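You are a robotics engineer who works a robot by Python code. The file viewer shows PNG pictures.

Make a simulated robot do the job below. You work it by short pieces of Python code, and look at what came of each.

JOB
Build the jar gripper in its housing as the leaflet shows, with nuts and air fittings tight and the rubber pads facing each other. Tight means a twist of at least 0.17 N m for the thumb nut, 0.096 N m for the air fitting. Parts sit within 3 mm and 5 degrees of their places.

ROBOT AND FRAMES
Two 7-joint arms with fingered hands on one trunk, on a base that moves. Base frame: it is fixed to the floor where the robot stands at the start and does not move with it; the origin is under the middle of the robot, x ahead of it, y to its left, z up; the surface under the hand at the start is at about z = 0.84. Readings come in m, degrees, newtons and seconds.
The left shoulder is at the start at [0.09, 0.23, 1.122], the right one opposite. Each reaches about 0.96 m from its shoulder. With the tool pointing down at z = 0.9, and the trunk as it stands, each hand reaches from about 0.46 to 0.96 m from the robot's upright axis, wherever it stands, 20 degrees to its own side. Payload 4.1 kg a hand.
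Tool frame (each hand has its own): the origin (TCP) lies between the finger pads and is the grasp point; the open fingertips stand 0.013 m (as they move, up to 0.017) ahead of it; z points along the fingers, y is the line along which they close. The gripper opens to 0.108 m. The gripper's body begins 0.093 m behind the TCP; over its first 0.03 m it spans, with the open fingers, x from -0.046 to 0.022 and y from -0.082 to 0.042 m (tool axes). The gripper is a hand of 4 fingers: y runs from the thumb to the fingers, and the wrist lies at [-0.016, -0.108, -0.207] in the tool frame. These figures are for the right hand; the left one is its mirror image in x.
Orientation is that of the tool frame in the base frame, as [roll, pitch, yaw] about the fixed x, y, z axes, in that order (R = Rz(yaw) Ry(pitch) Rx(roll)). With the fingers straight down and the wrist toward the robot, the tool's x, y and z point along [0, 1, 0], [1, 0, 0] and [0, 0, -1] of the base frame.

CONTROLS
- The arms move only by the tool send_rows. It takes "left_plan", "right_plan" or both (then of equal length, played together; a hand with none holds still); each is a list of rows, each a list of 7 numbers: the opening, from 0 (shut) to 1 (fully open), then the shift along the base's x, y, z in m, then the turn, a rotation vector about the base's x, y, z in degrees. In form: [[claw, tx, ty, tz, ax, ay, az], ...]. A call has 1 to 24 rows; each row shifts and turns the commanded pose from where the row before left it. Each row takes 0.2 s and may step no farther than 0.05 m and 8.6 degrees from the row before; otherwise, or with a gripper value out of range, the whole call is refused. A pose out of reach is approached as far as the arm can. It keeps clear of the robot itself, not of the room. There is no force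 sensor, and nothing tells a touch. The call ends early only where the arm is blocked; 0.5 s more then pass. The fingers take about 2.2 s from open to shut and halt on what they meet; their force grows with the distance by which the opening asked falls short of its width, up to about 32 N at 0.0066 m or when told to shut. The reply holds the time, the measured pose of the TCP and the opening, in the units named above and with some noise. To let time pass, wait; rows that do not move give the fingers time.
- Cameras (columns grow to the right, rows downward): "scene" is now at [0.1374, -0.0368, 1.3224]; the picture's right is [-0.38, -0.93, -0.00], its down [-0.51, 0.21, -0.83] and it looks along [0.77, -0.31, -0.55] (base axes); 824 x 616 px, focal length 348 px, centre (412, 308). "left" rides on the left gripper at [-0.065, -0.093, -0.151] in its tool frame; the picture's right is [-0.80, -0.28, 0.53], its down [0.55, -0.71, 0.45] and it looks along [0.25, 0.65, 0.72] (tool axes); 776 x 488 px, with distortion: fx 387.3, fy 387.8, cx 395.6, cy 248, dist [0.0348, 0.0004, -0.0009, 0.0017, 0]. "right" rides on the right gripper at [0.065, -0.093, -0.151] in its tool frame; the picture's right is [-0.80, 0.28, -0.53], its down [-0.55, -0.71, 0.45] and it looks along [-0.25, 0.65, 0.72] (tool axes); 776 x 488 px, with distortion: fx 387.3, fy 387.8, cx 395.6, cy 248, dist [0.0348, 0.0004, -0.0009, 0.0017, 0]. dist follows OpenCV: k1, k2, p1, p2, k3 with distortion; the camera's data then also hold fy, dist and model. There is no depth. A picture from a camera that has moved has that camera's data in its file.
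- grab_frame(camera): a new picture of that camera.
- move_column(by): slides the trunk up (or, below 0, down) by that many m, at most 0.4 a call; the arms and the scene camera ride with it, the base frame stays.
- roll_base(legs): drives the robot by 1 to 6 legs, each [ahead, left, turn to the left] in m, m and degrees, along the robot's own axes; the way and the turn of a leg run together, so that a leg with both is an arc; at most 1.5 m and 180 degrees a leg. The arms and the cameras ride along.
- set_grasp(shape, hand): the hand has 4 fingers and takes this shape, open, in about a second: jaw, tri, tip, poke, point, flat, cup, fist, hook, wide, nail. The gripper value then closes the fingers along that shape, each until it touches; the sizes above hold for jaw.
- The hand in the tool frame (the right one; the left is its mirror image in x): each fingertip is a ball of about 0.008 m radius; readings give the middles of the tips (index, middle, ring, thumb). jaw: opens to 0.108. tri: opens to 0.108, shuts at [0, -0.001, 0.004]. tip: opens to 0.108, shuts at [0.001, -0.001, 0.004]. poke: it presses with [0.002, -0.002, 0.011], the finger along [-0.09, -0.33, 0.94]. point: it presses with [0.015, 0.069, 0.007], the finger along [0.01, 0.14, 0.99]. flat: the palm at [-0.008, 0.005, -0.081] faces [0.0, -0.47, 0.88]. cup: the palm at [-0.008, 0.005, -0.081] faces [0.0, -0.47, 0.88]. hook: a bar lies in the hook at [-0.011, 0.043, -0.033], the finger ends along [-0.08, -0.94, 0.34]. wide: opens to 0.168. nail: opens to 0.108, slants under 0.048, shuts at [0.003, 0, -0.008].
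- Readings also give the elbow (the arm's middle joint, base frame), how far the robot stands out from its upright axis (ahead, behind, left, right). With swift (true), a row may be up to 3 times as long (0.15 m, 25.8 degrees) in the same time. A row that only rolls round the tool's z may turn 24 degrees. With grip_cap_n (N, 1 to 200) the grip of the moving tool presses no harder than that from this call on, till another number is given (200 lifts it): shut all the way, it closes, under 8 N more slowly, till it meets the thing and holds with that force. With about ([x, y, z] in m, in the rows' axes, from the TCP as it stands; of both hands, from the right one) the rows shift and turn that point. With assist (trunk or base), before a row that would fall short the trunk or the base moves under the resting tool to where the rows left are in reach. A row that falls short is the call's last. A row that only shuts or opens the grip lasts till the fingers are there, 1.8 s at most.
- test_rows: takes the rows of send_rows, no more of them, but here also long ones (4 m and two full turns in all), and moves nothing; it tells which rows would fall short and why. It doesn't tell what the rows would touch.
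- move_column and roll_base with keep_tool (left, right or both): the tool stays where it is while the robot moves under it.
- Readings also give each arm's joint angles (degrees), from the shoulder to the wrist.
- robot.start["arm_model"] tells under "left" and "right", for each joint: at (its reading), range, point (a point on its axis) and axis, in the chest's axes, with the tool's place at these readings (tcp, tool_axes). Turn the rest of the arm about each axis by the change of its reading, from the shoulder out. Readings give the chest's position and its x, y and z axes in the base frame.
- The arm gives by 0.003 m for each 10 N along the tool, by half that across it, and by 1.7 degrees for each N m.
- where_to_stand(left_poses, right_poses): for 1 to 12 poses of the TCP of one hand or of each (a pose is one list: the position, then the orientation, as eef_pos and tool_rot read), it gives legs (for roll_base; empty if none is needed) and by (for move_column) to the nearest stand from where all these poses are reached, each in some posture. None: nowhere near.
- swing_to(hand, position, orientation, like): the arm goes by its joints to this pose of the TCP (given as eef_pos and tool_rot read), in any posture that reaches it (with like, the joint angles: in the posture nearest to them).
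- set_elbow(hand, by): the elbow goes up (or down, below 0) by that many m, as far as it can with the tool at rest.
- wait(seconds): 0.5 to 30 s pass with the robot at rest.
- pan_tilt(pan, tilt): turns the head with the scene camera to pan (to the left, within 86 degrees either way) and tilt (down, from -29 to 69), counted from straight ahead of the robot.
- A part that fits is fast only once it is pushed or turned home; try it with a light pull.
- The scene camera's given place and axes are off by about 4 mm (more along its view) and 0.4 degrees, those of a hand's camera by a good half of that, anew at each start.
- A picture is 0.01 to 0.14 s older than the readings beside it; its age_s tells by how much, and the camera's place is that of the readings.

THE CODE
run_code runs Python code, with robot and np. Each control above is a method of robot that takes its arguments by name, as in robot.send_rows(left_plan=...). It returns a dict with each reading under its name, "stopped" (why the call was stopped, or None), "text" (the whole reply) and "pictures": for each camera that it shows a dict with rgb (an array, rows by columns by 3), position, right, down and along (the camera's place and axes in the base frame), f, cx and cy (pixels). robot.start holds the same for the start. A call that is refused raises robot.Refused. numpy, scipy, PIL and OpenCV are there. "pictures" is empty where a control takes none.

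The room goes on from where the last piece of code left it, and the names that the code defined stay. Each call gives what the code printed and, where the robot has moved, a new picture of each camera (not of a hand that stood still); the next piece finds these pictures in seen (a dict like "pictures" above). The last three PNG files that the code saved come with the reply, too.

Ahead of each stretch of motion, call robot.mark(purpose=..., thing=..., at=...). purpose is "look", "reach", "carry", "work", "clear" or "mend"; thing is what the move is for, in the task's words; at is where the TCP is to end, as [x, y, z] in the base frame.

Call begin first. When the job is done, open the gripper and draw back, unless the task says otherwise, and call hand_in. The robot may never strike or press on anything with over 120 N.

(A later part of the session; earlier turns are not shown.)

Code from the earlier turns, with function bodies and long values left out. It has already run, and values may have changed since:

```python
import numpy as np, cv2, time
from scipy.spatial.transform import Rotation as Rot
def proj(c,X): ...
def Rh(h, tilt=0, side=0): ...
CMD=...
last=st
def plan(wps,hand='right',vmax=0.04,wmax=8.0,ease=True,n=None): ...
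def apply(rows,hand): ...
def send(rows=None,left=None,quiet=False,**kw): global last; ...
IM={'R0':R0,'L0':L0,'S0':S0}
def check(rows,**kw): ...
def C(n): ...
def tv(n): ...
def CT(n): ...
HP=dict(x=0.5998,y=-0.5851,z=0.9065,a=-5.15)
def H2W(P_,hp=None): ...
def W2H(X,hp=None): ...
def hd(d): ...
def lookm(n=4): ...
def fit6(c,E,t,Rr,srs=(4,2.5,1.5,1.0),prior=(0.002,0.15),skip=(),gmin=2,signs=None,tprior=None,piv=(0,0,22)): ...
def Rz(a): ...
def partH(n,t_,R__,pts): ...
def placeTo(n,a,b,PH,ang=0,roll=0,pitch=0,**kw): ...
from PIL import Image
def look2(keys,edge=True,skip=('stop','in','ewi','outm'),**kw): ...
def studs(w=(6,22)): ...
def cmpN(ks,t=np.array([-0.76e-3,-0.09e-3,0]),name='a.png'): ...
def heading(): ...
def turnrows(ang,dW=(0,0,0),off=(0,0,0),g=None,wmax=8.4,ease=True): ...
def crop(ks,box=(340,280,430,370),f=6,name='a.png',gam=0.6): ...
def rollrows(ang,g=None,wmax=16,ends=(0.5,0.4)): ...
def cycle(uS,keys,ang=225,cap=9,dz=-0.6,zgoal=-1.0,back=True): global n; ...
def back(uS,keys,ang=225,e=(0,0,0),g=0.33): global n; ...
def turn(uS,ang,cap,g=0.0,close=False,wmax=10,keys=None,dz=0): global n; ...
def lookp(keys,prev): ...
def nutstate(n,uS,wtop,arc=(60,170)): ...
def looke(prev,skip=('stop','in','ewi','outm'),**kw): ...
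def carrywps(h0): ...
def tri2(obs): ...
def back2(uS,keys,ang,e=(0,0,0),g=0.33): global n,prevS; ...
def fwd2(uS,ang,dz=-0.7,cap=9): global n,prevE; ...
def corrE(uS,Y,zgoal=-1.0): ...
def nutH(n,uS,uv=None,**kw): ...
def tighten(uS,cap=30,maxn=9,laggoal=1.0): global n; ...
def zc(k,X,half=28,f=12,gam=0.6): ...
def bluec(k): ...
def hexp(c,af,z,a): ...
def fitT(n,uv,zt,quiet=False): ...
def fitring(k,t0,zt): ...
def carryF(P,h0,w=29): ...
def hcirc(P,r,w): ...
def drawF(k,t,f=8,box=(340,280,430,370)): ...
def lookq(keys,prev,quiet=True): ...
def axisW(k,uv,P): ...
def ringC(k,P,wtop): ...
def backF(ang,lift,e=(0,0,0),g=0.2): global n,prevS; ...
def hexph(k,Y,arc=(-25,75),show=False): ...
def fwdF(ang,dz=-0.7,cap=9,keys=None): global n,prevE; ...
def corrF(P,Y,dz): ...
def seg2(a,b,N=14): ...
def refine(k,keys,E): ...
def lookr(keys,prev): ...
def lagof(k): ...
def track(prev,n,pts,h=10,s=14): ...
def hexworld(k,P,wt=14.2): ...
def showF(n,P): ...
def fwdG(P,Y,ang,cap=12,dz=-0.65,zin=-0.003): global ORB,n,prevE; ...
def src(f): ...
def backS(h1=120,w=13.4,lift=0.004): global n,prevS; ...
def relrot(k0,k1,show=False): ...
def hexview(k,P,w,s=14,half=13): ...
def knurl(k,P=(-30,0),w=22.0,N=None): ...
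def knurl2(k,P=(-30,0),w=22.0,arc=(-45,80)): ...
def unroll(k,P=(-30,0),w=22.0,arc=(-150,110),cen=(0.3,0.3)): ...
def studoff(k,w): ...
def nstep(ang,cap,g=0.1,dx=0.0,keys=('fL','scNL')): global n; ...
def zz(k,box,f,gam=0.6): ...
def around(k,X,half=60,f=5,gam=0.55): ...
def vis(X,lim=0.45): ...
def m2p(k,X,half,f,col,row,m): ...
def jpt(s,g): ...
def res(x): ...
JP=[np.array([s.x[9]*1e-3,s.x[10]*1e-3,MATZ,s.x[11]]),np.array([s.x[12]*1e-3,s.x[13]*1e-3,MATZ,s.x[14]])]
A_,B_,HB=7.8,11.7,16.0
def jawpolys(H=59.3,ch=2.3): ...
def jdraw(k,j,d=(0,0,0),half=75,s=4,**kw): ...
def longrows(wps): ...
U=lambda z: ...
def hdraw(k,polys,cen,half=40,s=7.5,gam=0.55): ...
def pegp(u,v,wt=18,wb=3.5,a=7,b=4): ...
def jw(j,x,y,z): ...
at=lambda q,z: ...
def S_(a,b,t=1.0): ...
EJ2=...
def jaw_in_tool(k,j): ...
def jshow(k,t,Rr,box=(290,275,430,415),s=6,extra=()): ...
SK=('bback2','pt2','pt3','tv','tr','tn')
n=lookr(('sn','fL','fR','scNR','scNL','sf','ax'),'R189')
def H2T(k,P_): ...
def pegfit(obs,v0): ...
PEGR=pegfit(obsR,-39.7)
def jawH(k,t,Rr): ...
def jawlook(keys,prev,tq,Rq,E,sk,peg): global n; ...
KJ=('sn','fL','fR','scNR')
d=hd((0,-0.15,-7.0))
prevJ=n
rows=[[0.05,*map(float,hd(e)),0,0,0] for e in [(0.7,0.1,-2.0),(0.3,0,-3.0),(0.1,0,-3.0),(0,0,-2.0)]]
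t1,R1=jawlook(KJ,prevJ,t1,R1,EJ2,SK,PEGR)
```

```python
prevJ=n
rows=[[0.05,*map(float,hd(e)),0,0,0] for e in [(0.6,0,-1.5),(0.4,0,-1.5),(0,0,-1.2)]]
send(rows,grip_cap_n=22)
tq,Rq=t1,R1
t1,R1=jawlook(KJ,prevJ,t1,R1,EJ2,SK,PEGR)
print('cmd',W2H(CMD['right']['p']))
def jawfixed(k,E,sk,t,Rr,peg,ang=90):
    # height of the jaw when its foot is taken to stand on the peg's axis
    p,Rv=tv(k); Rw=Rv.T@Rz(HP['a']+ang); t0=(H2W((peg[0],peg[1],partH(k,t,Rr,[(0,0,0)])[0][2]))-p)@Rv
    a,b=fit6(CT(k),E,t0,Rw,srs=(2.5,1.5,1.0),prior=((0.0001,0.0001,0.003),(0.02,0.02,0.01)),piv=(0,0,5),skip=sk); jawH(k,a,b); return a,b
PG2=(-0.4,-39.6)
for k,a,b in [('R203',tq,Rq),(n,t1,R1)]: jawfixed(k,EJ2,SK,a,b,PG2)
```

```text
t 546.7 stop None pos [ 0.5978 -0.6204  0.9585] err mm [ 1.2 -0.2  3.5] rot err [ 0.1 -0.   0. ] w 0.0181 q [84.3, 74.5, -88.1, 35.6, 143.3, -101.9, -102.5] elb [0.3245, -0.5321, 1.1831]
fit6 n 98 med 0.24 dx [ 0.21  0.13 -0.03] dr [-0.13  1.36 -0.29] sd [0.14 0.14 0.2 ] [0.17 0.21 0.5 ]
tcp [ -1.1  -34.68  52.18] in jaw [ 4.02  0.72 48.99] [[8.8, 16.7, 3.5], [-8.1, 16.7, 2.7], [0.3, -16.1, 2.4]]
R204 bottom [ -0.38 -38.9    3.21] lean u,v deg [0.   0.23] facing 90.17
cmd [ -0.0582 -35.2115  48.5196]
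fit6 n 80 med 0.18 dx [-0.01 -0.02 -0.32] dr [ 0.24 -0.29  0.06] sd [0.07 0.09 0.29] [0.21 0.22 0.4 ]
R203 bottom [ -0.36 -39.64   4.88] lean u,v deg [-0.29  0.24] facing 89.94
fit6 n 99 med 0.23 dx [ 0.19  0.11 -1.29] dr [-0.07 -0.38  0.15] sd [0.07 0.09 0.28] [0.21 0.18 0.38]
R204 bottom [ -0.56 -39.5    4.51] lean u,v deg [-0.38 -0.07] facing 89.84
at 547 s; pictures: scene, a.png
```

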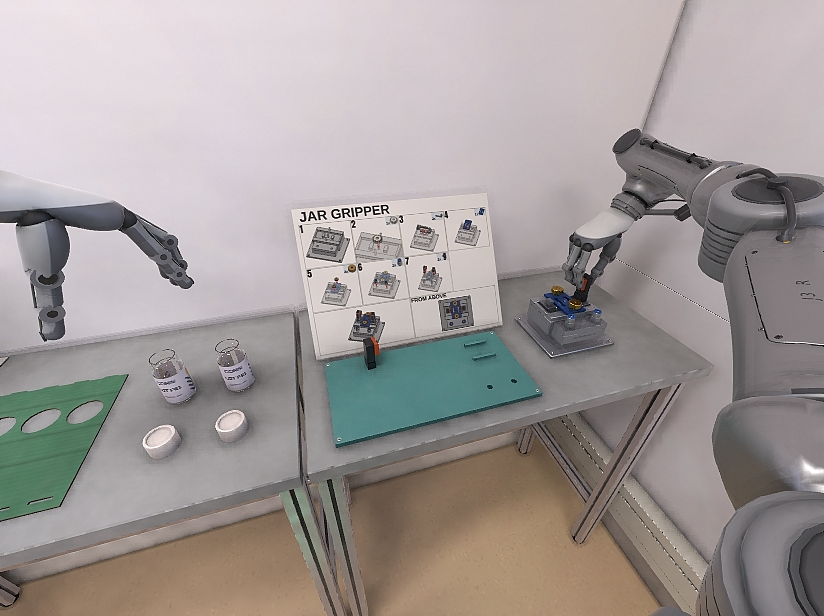

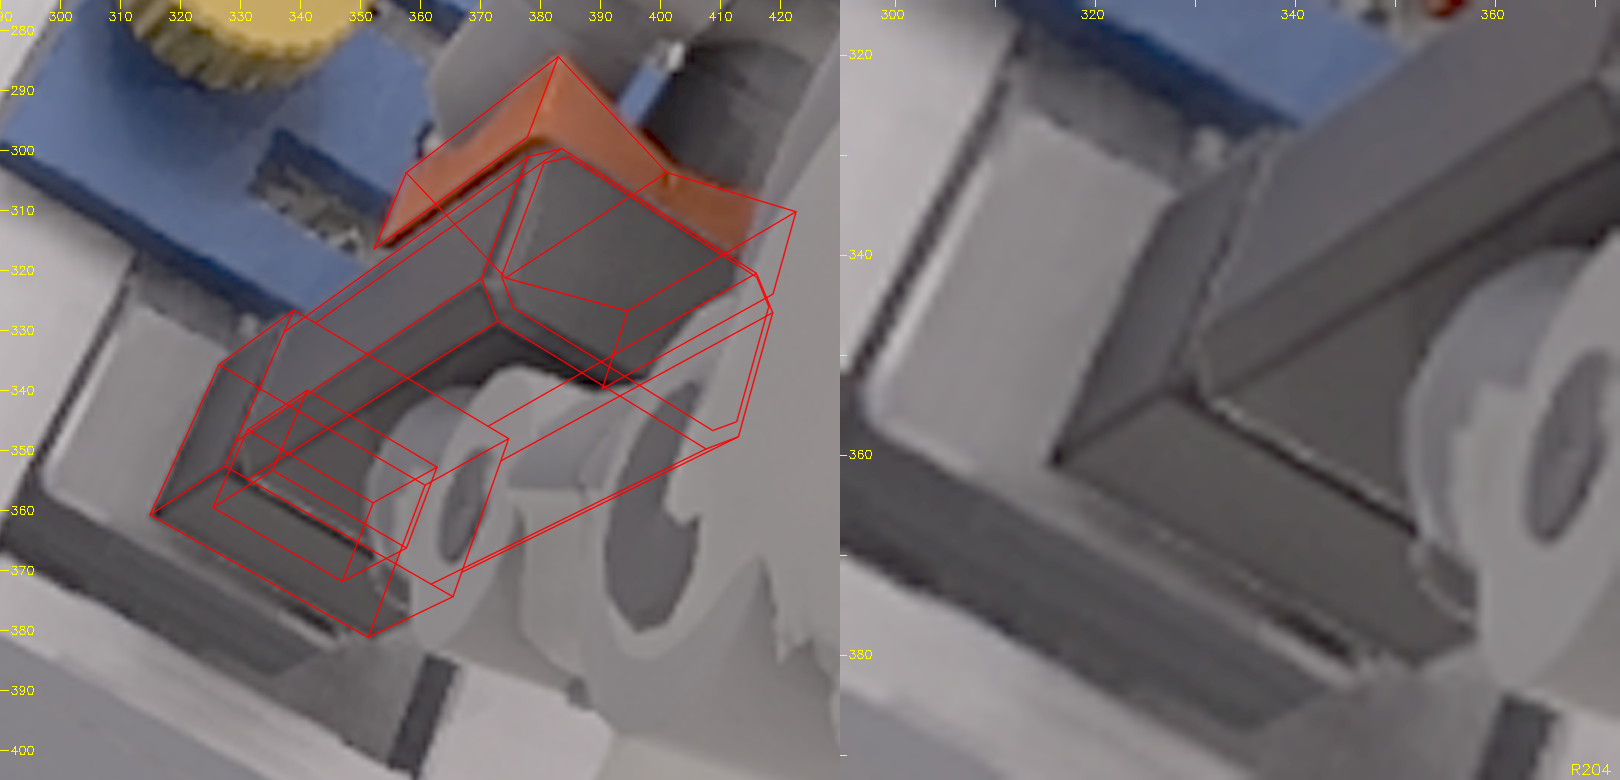

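```python
prevJ=n
send([[0.03,*map(float,hd((0,0,-1.5))),0,0,0]]*2,grip_cap_n=24)
t1,R1=jawlook(KJ,prevJ,t1,R1,EJ2,SK,PEGR)
print('cmd',W2H(CMD['right']['p']))
a,b=jawfixed(n,EJ2,SK,t1,R1,PG2); print((-b.T@a*1e3).round(2))
def rect(k,cen,w,s=16,hu=24,hv_=16,gam=0.5):
    c=C(k); uu=np.arange(-hu,hu,1/s); vv=np.arange(hv_,-hv_,-1/s); Uu,Vv=np.meshgrid(uu,vv)
    X=H2W((cen[0],cen[1],w))+(Uu.ravel()[:,None]*hd((1,0,0))+Vv.ravel()[:,None]*hd((0,1,0)))
    q=proj(c,X).astype(np.float32); o=cv2.remap(IM[k]['rgb'],q[:,0].reshape(Uu.shape),q[:,1].reshape(Uu.shape),cv2.INTER_CUBIC)
    o=np.ascontiguousarray((255*(o/255.)**gam).astype(np.uint8)); cv2.putText(o,k,(4,14),0,0.5,(255,255,0),1)
    cv2.rectangle(o,(int((hu-B_)*s),int((hv_-A_)*s)),(int((hu+B_)*s),int((hv_+A_)*s)),(255,0,0),1); return o
Image.fromarray(np.vstack([np.hstack([rect(k,PG2,4.3) for k in ['R201','R203']]),np.hstack([rect(k,PG2,4.3) for k in ['R204',n]])])).save('b.png')
```

```text
t 547.6 stop None pos [ 0.5978 -0.6203  0.958 ] err mm [ 1.2 -0.1  6. ] rot err [-0.  -0.2  0.1] w 0.0187 q [84.0, 74.0, -87.8, 34.7, 143.1, -102.2, -102.9] elb [0.3272, -0.5311, 1.1808]
fit6 n 89 med 0.17 dx [-0.23  0.1  -0.02] dr [0.09 0.13 0.03] sd [0.13 0.14 0.2 ] [0.16 0.2  0.5 ]
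tcp [ -1.07 -34.35  51.7 ] in jaw [ 3.91  0.96 48.97] [[8.8, 16.7, 3.5], [-10.8, 16.9, 2.5], [0.3, -16.1, 2.4]]
R205 bottom [ -0.15 -38.59   2.75] lean u,v deg [0.07 0.39] facing 90.25
cmd [ -0.0582 -35.2115  45.5196]
fit6 n 90 med 0.18 dx [ 0.17  0.11 -2.07] dr [-0.17 -0.36  0.19] sd [0.07 0.09 0.29] [0.21 0.18 0.38]
R205 bottom [ -0.54 -39.5    4.82] lean u,v deg [-0.35 -0.17] facing 89.81
[ 5.29  0.25 46.86]
at 548 s; pictures: scene, a.png, b.png
```

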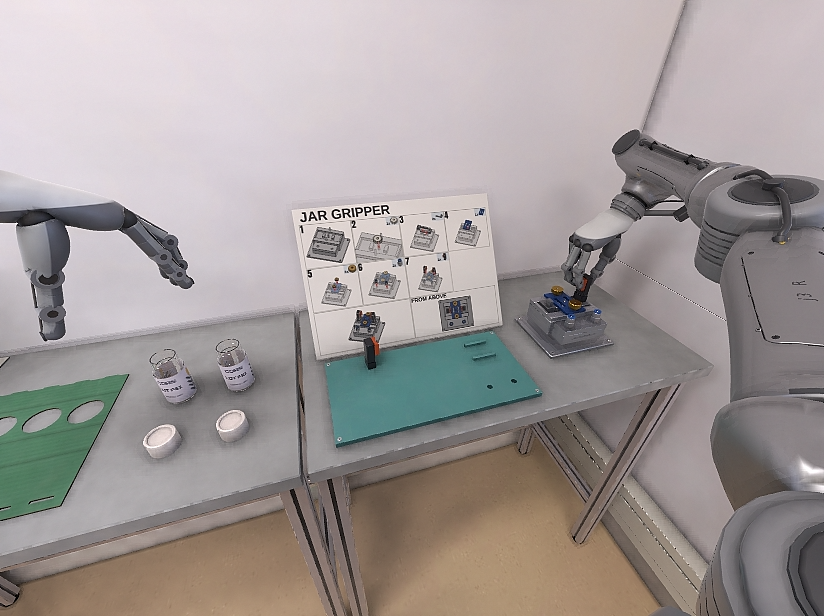

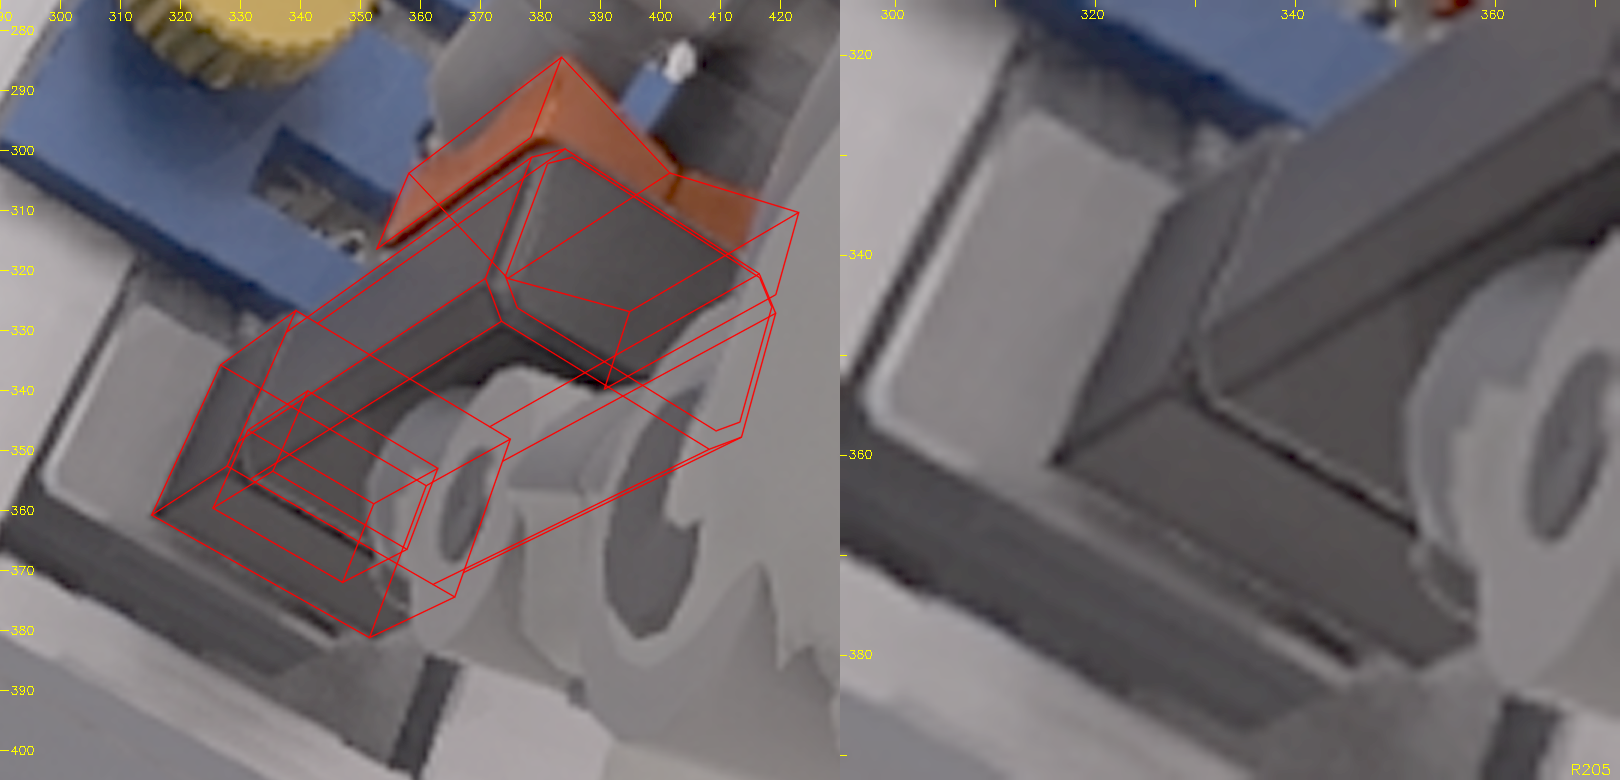

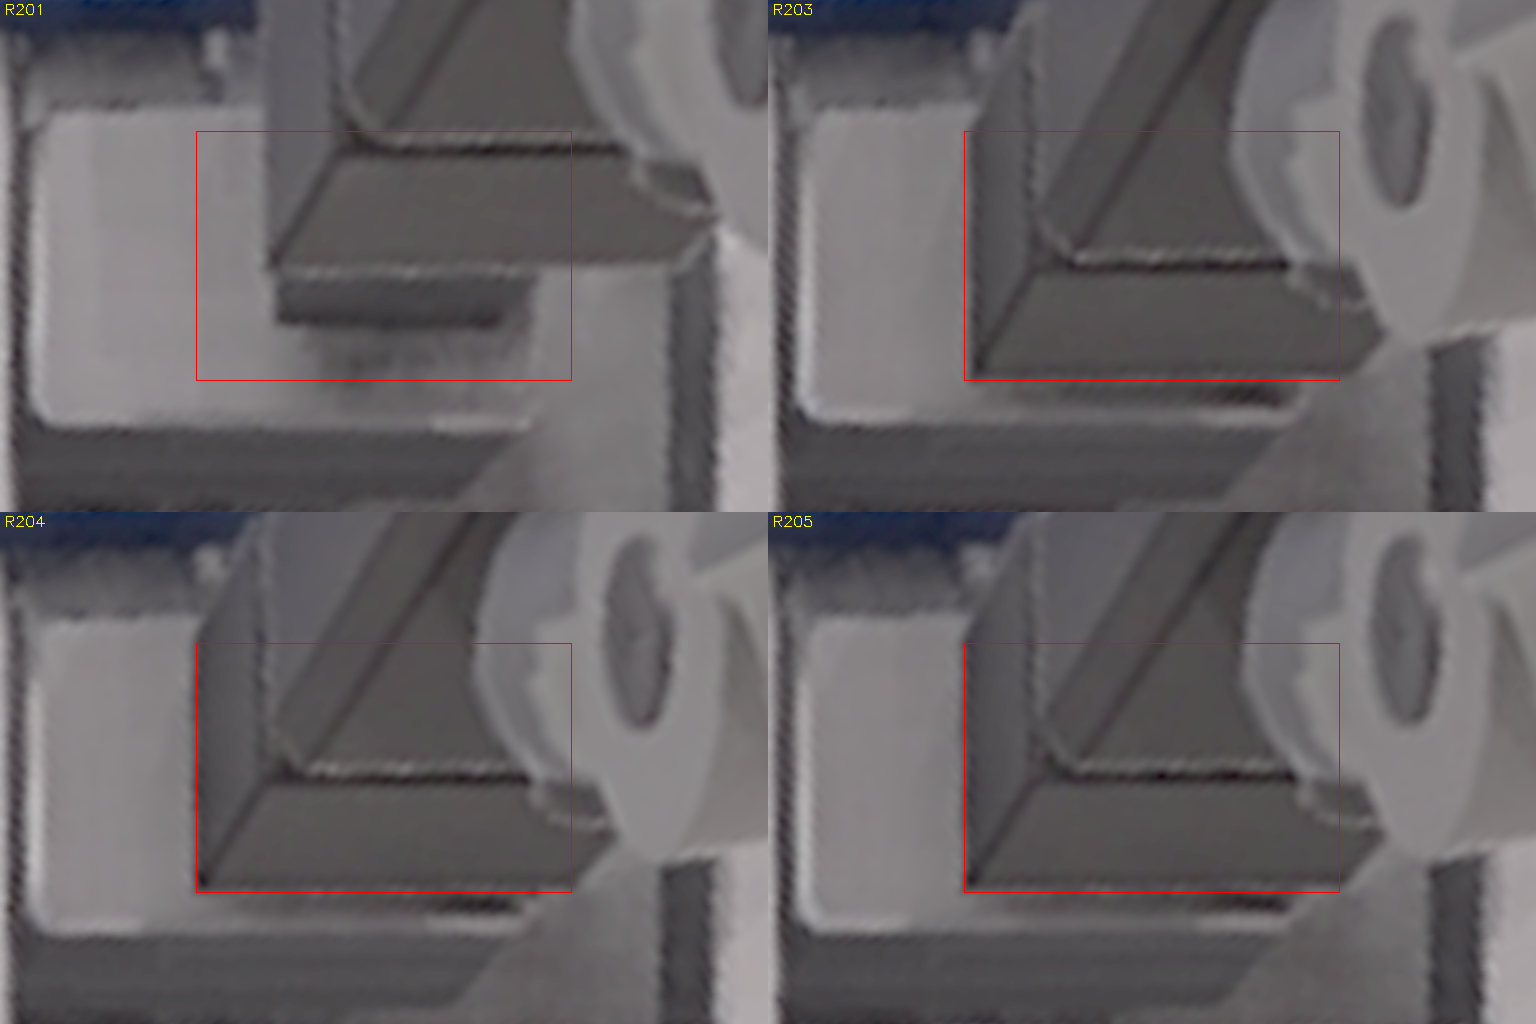

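```python
prevJ=n
send([[0.1,*map(float,hd(e)),0,0,0] for e in [(0,0,3.0),(-0.2,0.2,3.0),(0,0,2.2),(0,0,1.8)]],grip_cap_n=5)
t1,R1=jawlook(KJ,prevJ,t1,R1,EJ2,SK,PEGR)
print('cmd',W2H(CMD['right']['p']))
a,b=jawfixed(n,EJ2,SK,t1,R1,PG2); print((-b.T@a*1e3).round(2))
Image.fromarray(np.hstack([rect(k,PG2,4.3) for k in [prevJ,n]])).save('b.png')
```

```text
t 549.1 stop None pos [ 0.5982 -0.622   0.9608] err mm [ 1.8 -2.1 -1.2] rot err [-0.1 -0.3  0.1] w 0.0184 q [84.5, 75.2, -87.7, 36.8, 142.9, -101.5, -102.0] elb [0.3219, -0.5338, 1.1851]
fit6 n 93 med 0.12 dx [ 0.74 -1.1   0.02] dr [-0.19  0.   -1.33] sd [0.13 0.15 0.19] [0.17 0.2  0.5 ]
tcp [ -0.24 -34.92  54.84] in jaw [ 5.03  0.1  49.  ] [[10.0, 17.9, 3.1], [-9.2, 17.4, 5.0], [-1.4, -18.1, 3.2]]
R206 bottom [  0.13 -40.03   5.84] lean u,v deg [-0.16  0.1 ] facing 91.58
cmd [ -0.2582 -35.0115  55.5196]
fit6 n 93 med 0.23 dx [-0.25 -0.16  0.03] dr [-0.55 -0.1  -0.36] sd [0.07 0.09 0.31] [0.24 0.2  0.42]
R206 bottom [ -0.14 -39.71   5.82] lean u,v deg [-0.1  -0.55] facing 90.36
[ 5.27 -0.02 48.97]
at 549 s; pictures: scene, a.png, b.png
```

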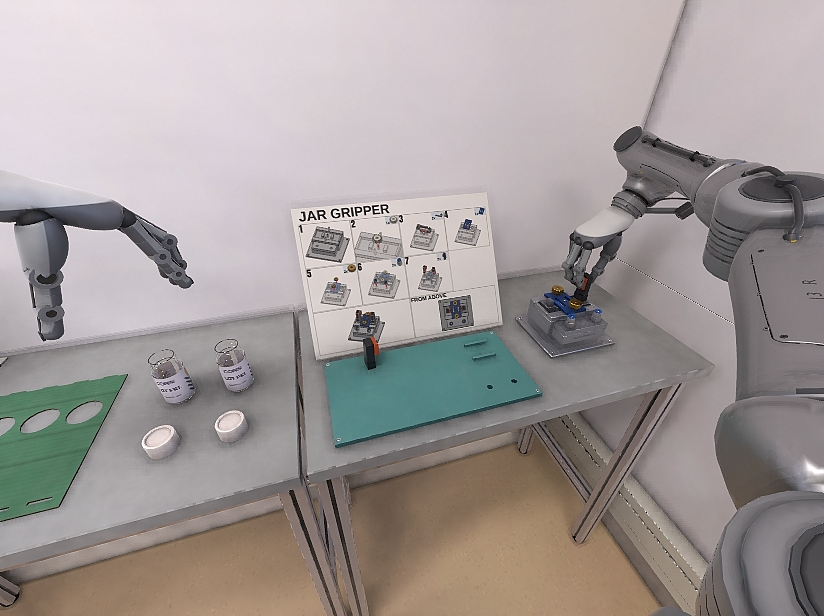

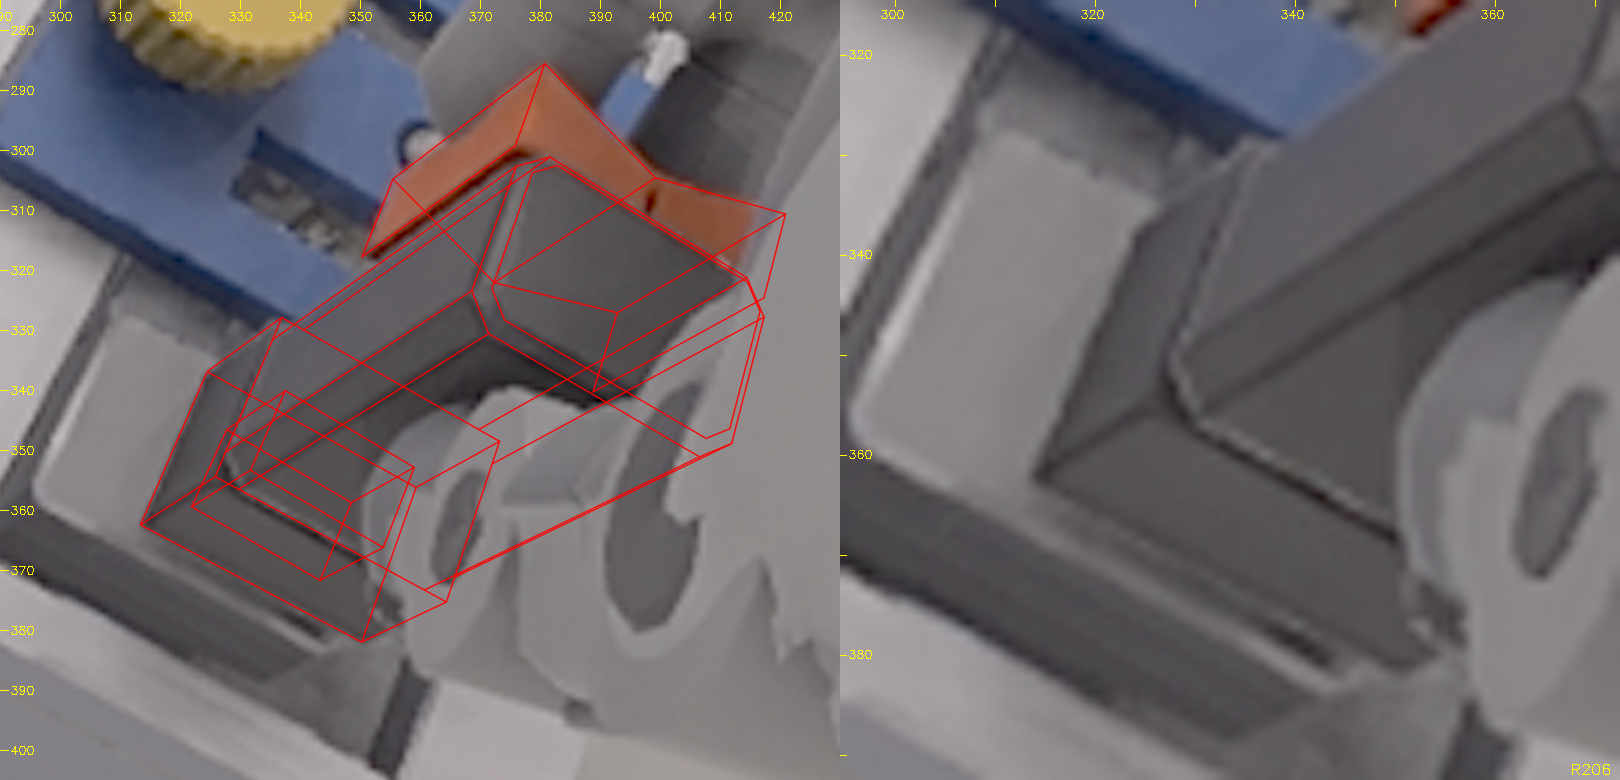

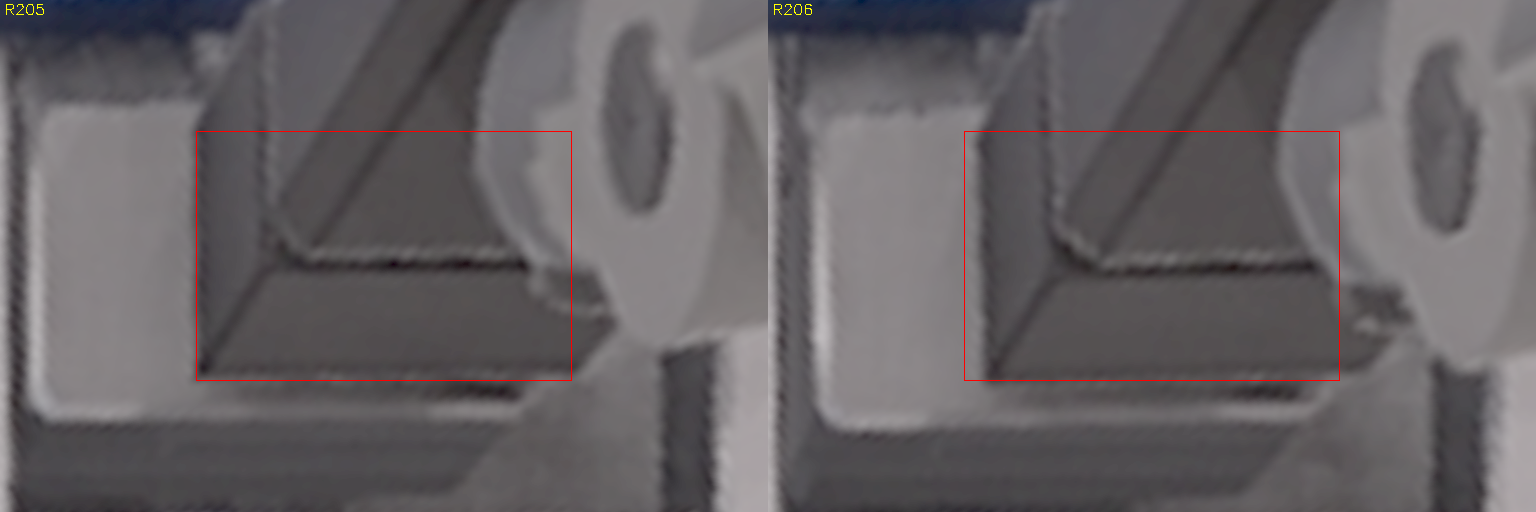

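```python
prevJ=n
send([[0.1,*map(float,hd(e)),0,0,0] for e in [(-0.4,0.1,1.2),(-0.2,0,1.0)]],grip_cap_n=5)
t1,R1=jawlook(KJ,prevJ,t1,R1,EJ2,SK,PEGR)
print('cmd',W2H(CMD['right']['p']))
a,b=jawfixed(n,EJ2,SK,t1,R1,PG2); print((-b.T@a*1e3).round(2))
Image.fromarray(np.vstack([np.hstack([rect(k,PG2,4.3,hu=28) for k in ['R205',prevJ]]),np.hstack([rect(k,PG2,4.3,hu=28) for k in ['R202',n]])])).save('b.png')
```

```text
t 550.0 stop None pos [ 0.5984 -0.6211  0.9613] err mm [ 2.6 -1.3 -2.9] rot err [-0.1 -0.3  0.1] w 0.0184 q [84.7, 75.5, -87.6, 37.4, 142.9, -101.5, -101.7] elb [0.3192, -0.5318, 1.1866]
fit6 n 99 med 0.19 dx [ 0.33 -0.92  0.03] dr [-0.76 -0.32  0.14] sd [0.14 0.13 0.2 ] [0.15 0.21 0.47]
tcp [ -0.55 -34.88  56.08] in jaw [ 6.   -0.26 48.96] [[10.0, 17.9, 3.1], [-9.3, 18.5, 3.3], [-1.4, -18.1, 3.2]]
R207 bottom [ -0.27 -40.43   7.06] lean u,v deg [-0.45 -0.54] facing 91.44
cmd [ -0.8582 -34.9115  57.7196]
fit6 n 89 med 0.28 dx [-0.19 -0.14  1.4 ] dr [-0.31 -0.1  -0.7 ] sd [0.08 0.09 0.31] [0.23 0.22 0.41]
R207 bottom [ -0.19 -39.7    5.66] lean u,v deg [-0.11 -0.3 ] facing 90.7
[ 5.09  0.2  50.39]
at 550 s; pictures: scene, a.png, b.png
```

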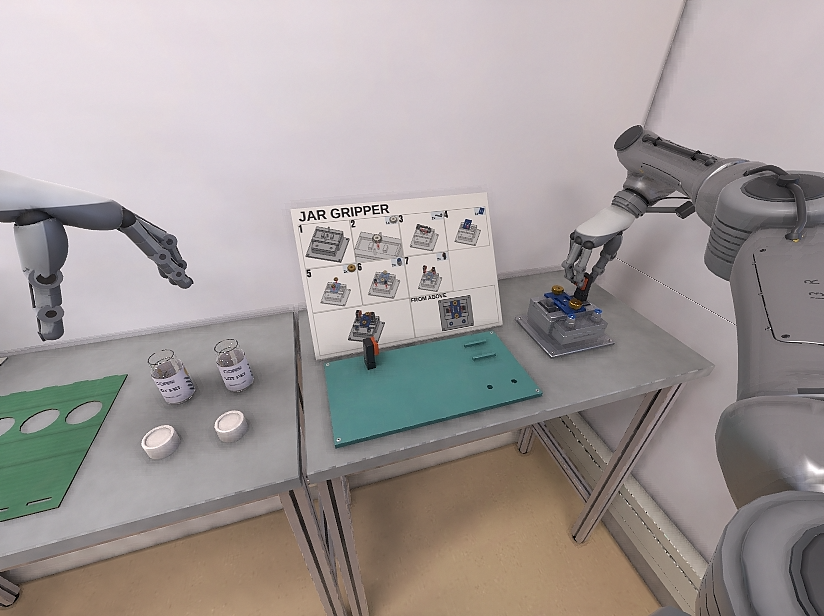

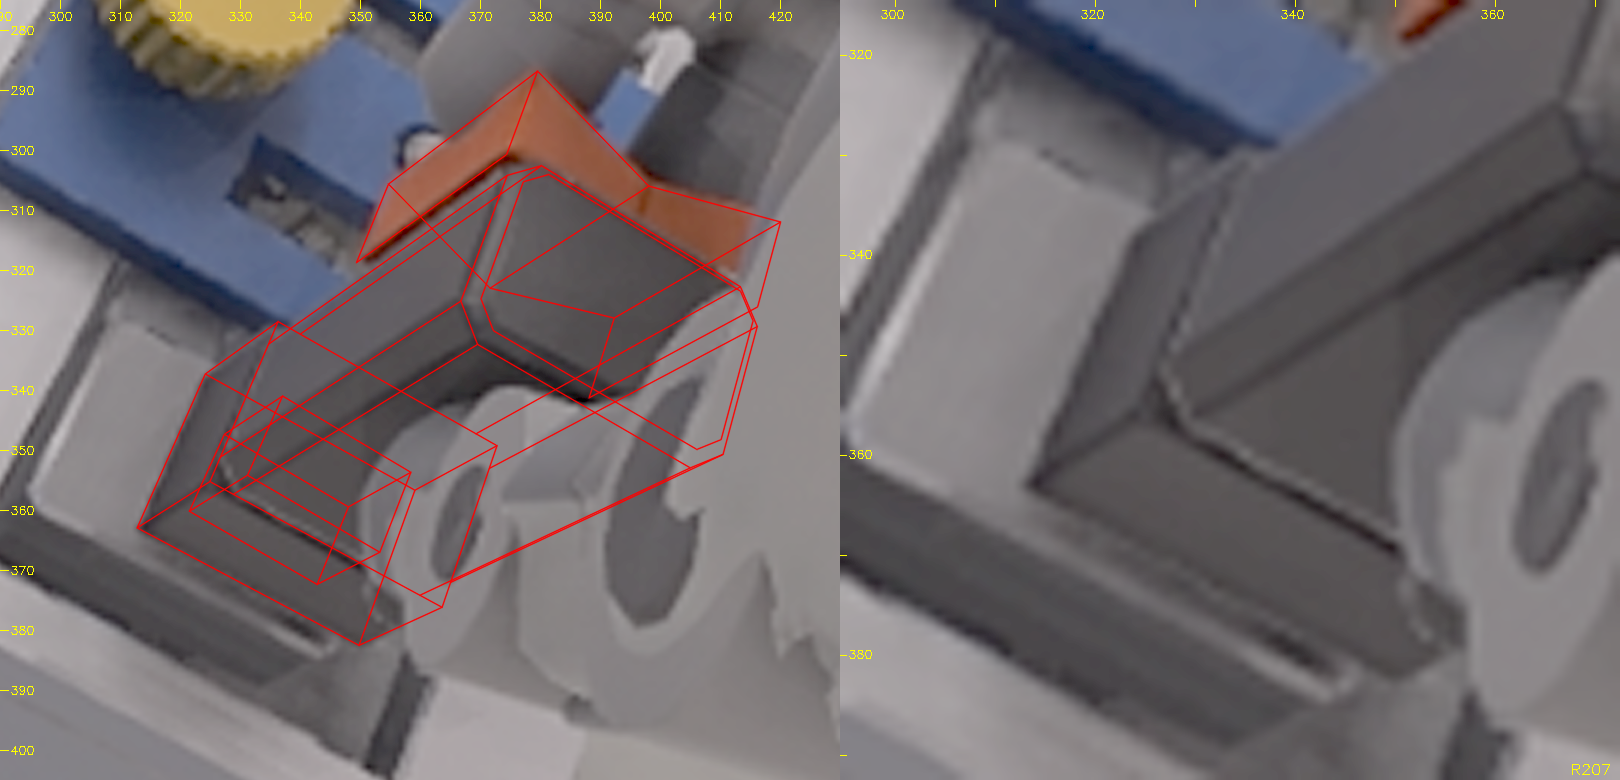

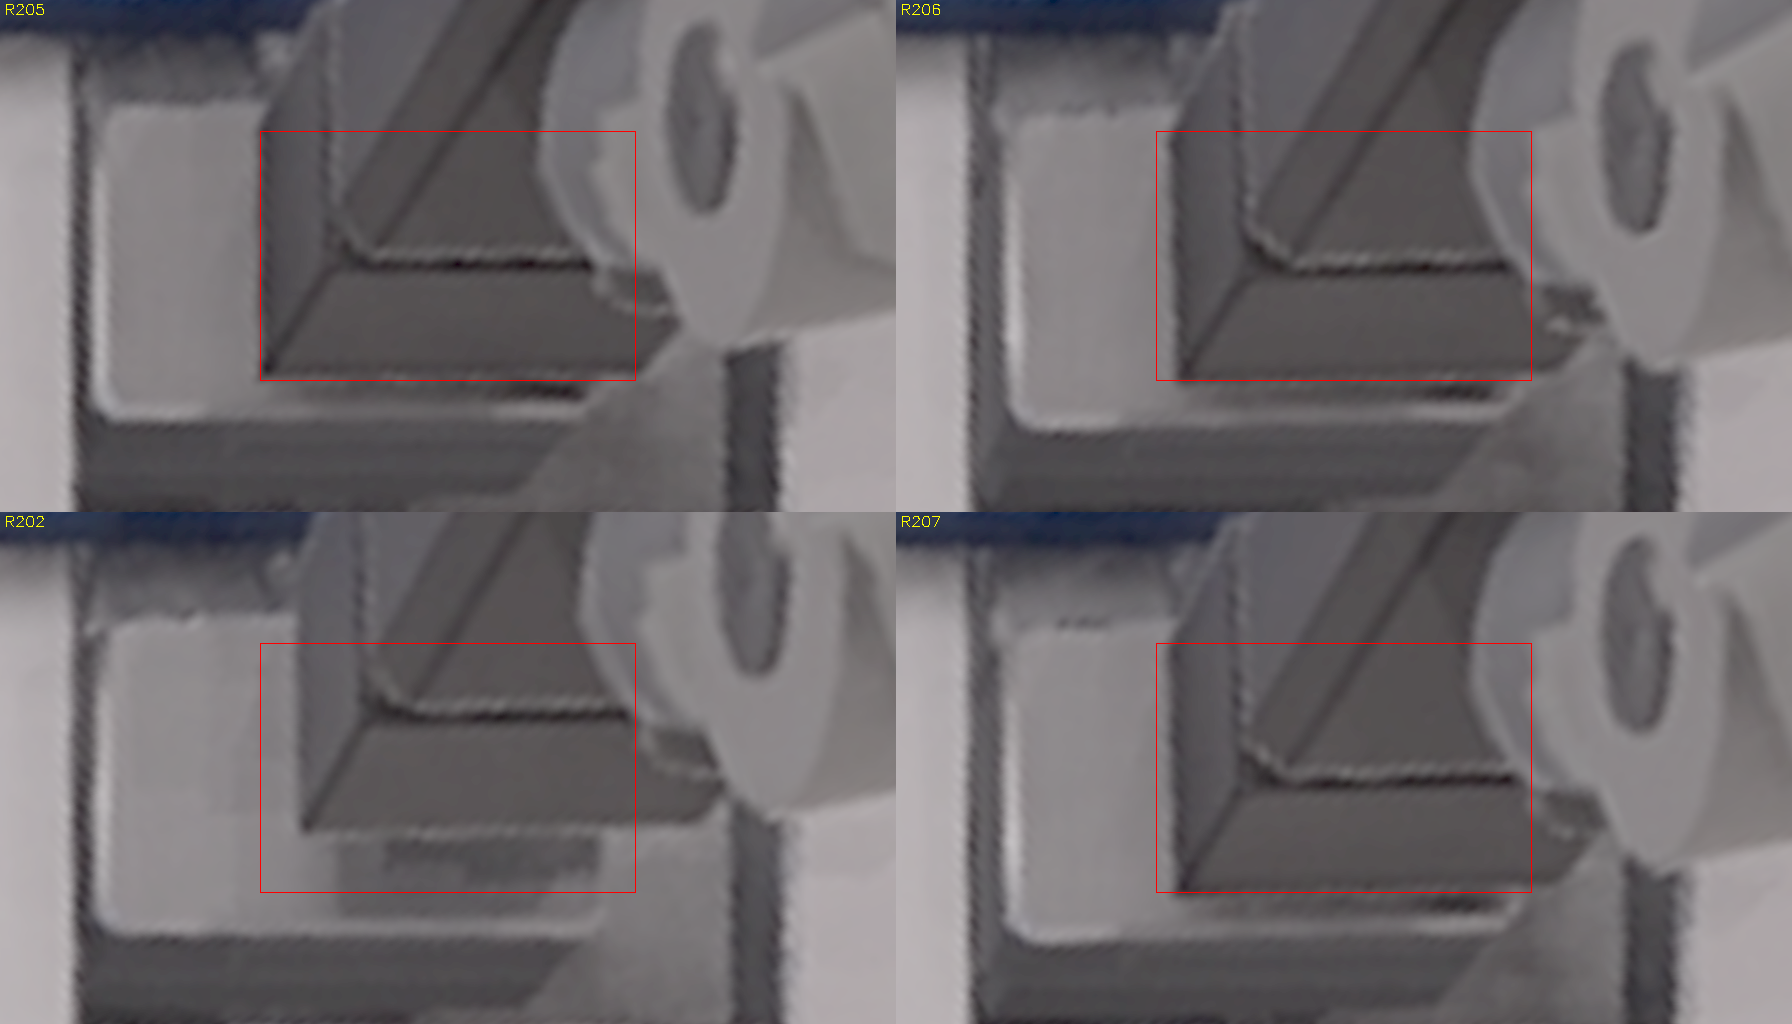

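```python
p=tv(n)[0]
robot.mark(purpose='clear',thing='jaw',at=[float(x) for x in p+U(0.028)])
send([[0.34,0,0,0,0,0,0]],grip_cap_n=10)
n=lookq(KJ,n); nRel=n; a,b=jawfixed(n,EJ2,SK,t1,R1,PG2); print(last['right_fingertips'])
Image.fromarray(np.hstack([rect(k,PG2,4.3,hu=28) for k in ['R205',n]])).save('b.png')
p=tv(n)[0]; CMD['right']['p']=p; CMD['right']['R']=tv(n)[1]
hj=JP[0][3]+180; tg=jw(0,2.0,0,49)
robot.mark(purpose='reach',thing='jaw',at=[float(x) for x in tg])
zt=0.992
wps=[(p+U(0.024),None,0.35),(at(p+(tg-p)*0.04,zt),Rh(85.5),0.36),(at(p+(tg-p)*0.2,zt),Rh(87),0.38),(at(p+(tg-p)*0.95,0.940),Rh(hj),0.38),(at(tg,0.928),Rh(hj),0.38),(tg+U(0.008),Rh(hj),0.38)]
sv=dict(CMD['right']); r1=plan(wps[:2],vmax=0.014,ease=False); apply(r1,'right'); r2=plan(wps[2:4],vmax=0.046,ease=False); apply(r2,'right'); r3=plan(wps[4:],vmax=0.016); CMD['right']=sv
rows=r1+r2+r3; print(len(rows),np.round(np.linalg.norm(np.array(rows)[:,1:4],axis=1)*1e3)); assert check(rows)
send(rows,grip_cap_n=10)
n=lookm(5)
Image.fromarray(jdraw(n,0,half=70,s=7)).save('a.png'); print(last['right_fingertips'])
```

```text
t 551.4 stop None pos [ 0.5975 -0.6218  0.9637] err mm [ 1.7 -2.  -0.5] rot err [-0.1 -0.4  0. ] w 0.0353 q [84.8, 75.3, -87.6, 36.9, 142.8, -101.8, -101.8] elb [0.3207, -0.5355, 1.1863]
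fit6 n 64 med 0.2 dx [-0.02 -0.03  2.09] dr [ 2.21  1.45 -0.01] sd [0.08 0.09 0.35] [0.34 0.22 0.46]
R208 bottom [ -0.5  -39.8    7.06] lean u,v deg [1.44 2.22] facing 90.05
[[0.0095, 0.0261, 0.0028], [-0.0088, 0.0259, 0.0054], [-0.0271, -0.008, -0.0611], [-0.0024, -0.0275, 0.0034]]
19 [11. 11.  9. 11. 43. 43. 43. 43. 43. 43. 43. 43. 43. 43.  8. 13. 11.  9.  4.]
t 556.2 stop None pos [ 0.6291 -0.1527  0.9063] err mm [ 1.8 -3.2 -1.7] rot err [-0.   0.1 -0.3] w 0.0387 q [99.0, 61.5, -97.6, 99.0, 136.8, -47.6, -53.9] elb [0.3839, -0.4551, 1.2303]
R209 n 2 [] rms 0.06 tcp raw [ 0.6283 -0.1528  0.9067] vis-raw mm [-0.35  2.53  0.05] rot [ 0.01 -0.   -0.01]
tcp [ 0.6279 -0.1503  0.9067] vis-eef [-1.19  2.43  0.45]
[[0.0098, 0.0277, 0.0038], [-0.0089, 0.0285, 0.0053], [-0.027, -0.0081, -0.0602], [-0.0019, -0.0271, 0.0023]]
at 556 s; pictures: scene, right, b.png, a.png
```

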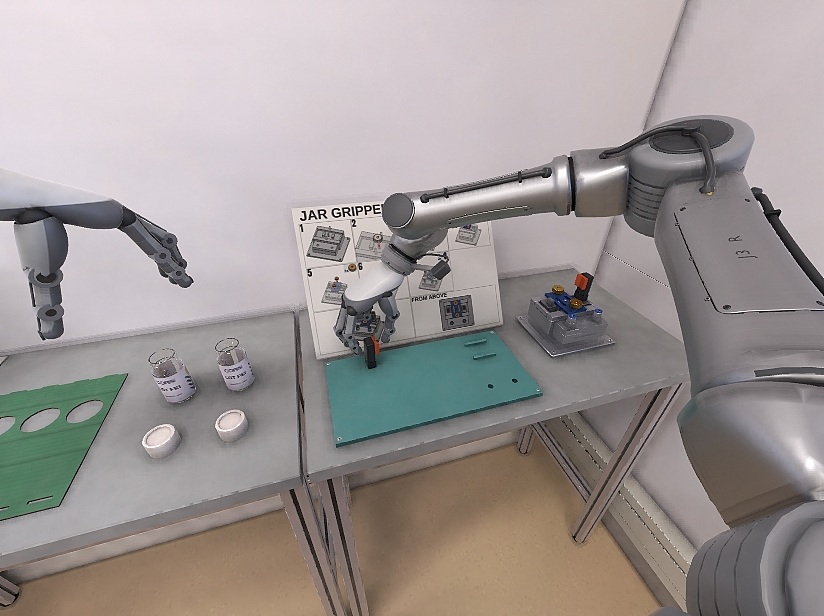

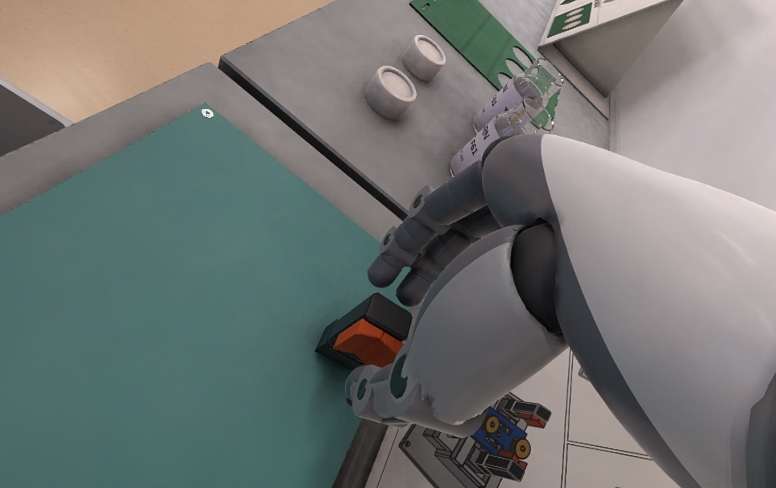

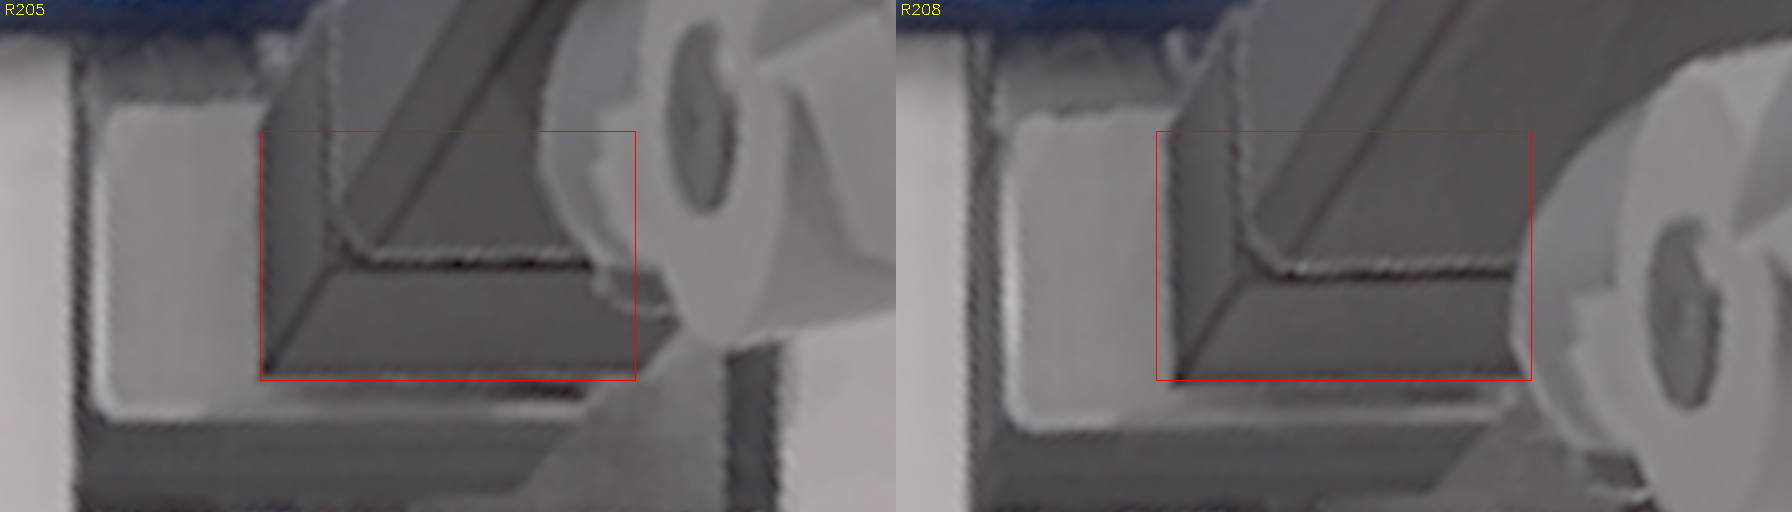

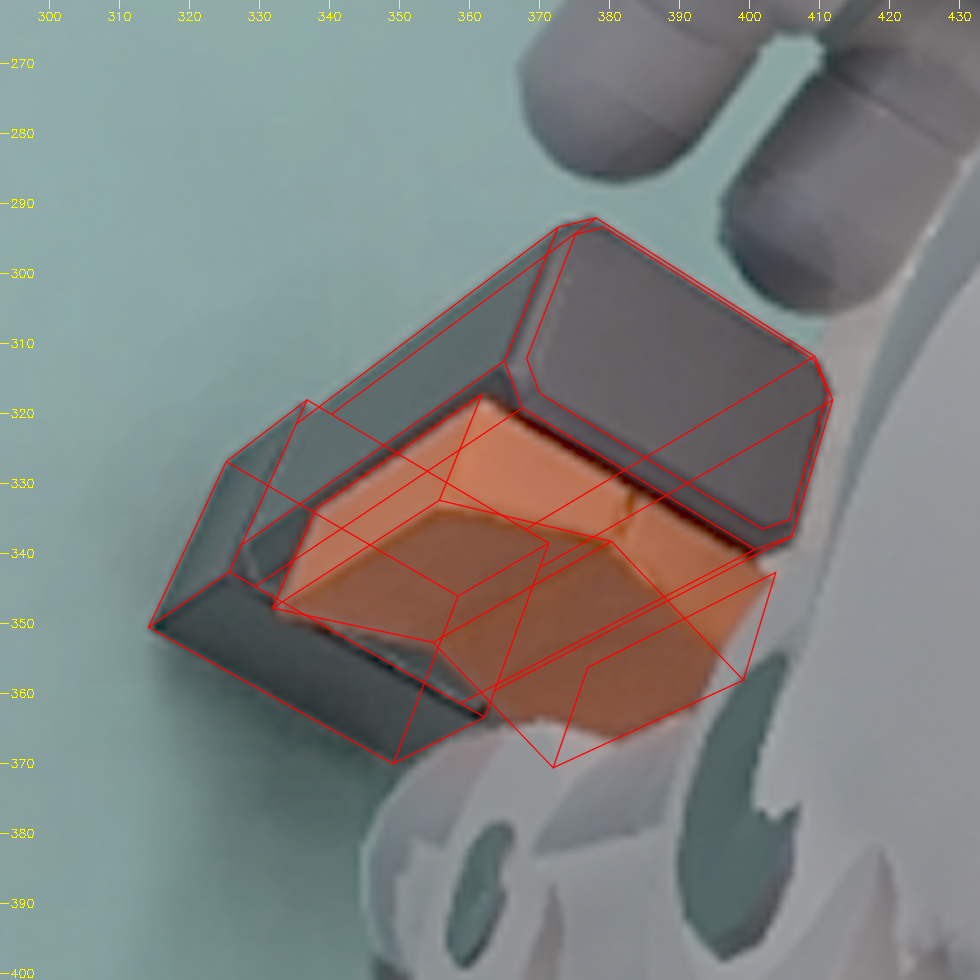

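```python
EJ1={'bfront':S_((A_,-B_,0),(A_,6,0)),'bfront2':S_((A_,6,0),(A_,B_,0)),'bside':S_((A_,-B_,0),(-A_,-B_,0)),'bbv':S_((-A_,-B_,0),(-A_,-B_,16)),
 'sil':S_((-A_,-9.4,20),(-A_,-9.4,44)),'sil2':S_((-A_,-9.4,44),(-A_,-9.4,58)),'tb':S_((-A_,-9.4,58.4),(-A_,9.4,58.4)),'tr':S_((-5.5,B_-.3,58.7),(5.5,B_-.3,58.7)),
 'pi':S_((7.8,-11.9,31.8),(7.8,-11.9,57.15)),'pb':S_((7.8,-11.9,31.8),(15.8,-11.9,31.8)),'pt':S_((7.8,-11.9,57.15),(7.8,4,57.15)),'pvb':S_((15.8,-11.9,31.8),(12.1,0,31.8),2)}
t,Rr=jaw_in_tool(n,0)
t1,R1=fit6(CT(n),EJ1,t,Rr,srs=(2,1.2,1.0),prior=((0.001,0.001,0.0005),(0.002,0.002,0.02)),piv=(0,0,30))
print('tcp in jaw',(-R1.T@t1*1e3).round(2),'prior',(-Rr.T@t*1e3).round(2)); print(Rot.from_matrix(R1).as_euler('xyz',degrees=True))
p,Rv=tv(n); CMD['right']['p']=p
e=np.array([2.0,0.0,49.6])*1e-3+R1.T@t1; d=Rv@R1@e; d[:2]*=0.8; print(e*1e3)
send([[0.33,*map(float,d*0.6),0,0,0],[0.3,*map(float,d*0.4),0,0,0]],grip_cap_n=10)
n=lookm(5); t,Rr=jaw_in_tool(n,0)
t1,R1=fit6(CT(n),EJ1,t,Rr,srs=(2.5,1.5,1.0),prior=((0.001,0.001,0.0005),(0.002,0.002,0.02)),piv=(0,0,30),skip=('bfront2','tr'))
print('tcp in jaw',(-R1.T@t1*1e3).round(2),'prior',(-Rr.T@t*1e3).round(2),last['right_fingertips']); print(Rot.from_matrix(R1).as_euler('xyz',degrees=True))
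Image.fromarray(jshow(n,t1,R1,box=(295,265,435,405))).save('a.png')
```

```text
fit6 n 127 med 0.17 dx [-0.03 -0.15 -0.06] dr [-0.18  0.06 -0.55] sd [0.1  0.17 0.3 ] [0.08 0.08 0.24]
tcp in jaw [ 2.6   0.56 55.69] prior [ 2.82  0.63 55.75]
[-179.8981   -0.2515  -90.843 ]
[-0.5988 -0.5571 -6.0932]
t 557.1 stop None pos [ 0.6276 -0.1507  0.9013] err mm [ 0.2 -0.9  0.6] rot err [-0.   0.2 -0.3] w 0.0335 q [98.5, 61.4, -97.7, 99.3, 136.3, -47.1, -53.8] elb [0.3831, -0.4534, 1.2305]
R210 n 2 [] rms 0.06 tcp raw [ 0.6277 -0.1523  0.9021] vis-raw mm [-0.57  2.32 -0.9 ] rot [ 0.01 -0.01 -0.  ]
tcp [ 0.6271 -0.1499  0.9012] vis-eef [-0.51  0.76 -0.08]
fit6 n 104 med 0.12 dx [-0.09 -0.07 -0.12] dr [-0.07 -0.03 -0.8 ] sd [0.11 0.21 0.36] [0.09 0.09 0.29]
tcp in jaw [ 2.38 -0.3  50.1 ] prior [ 2.47 -0.18 50.22] [[0.0089, 0.0253, 0.0037], [-0.0098, 0.0248, 0.0035], [-0.027, -0.0081, -0.0602], [-0.0014, -0.0227, 0.0028]]
[-179.8378   -0.2122  -91.158 ]
at 557 s; pictures: scene, right, a.png
```

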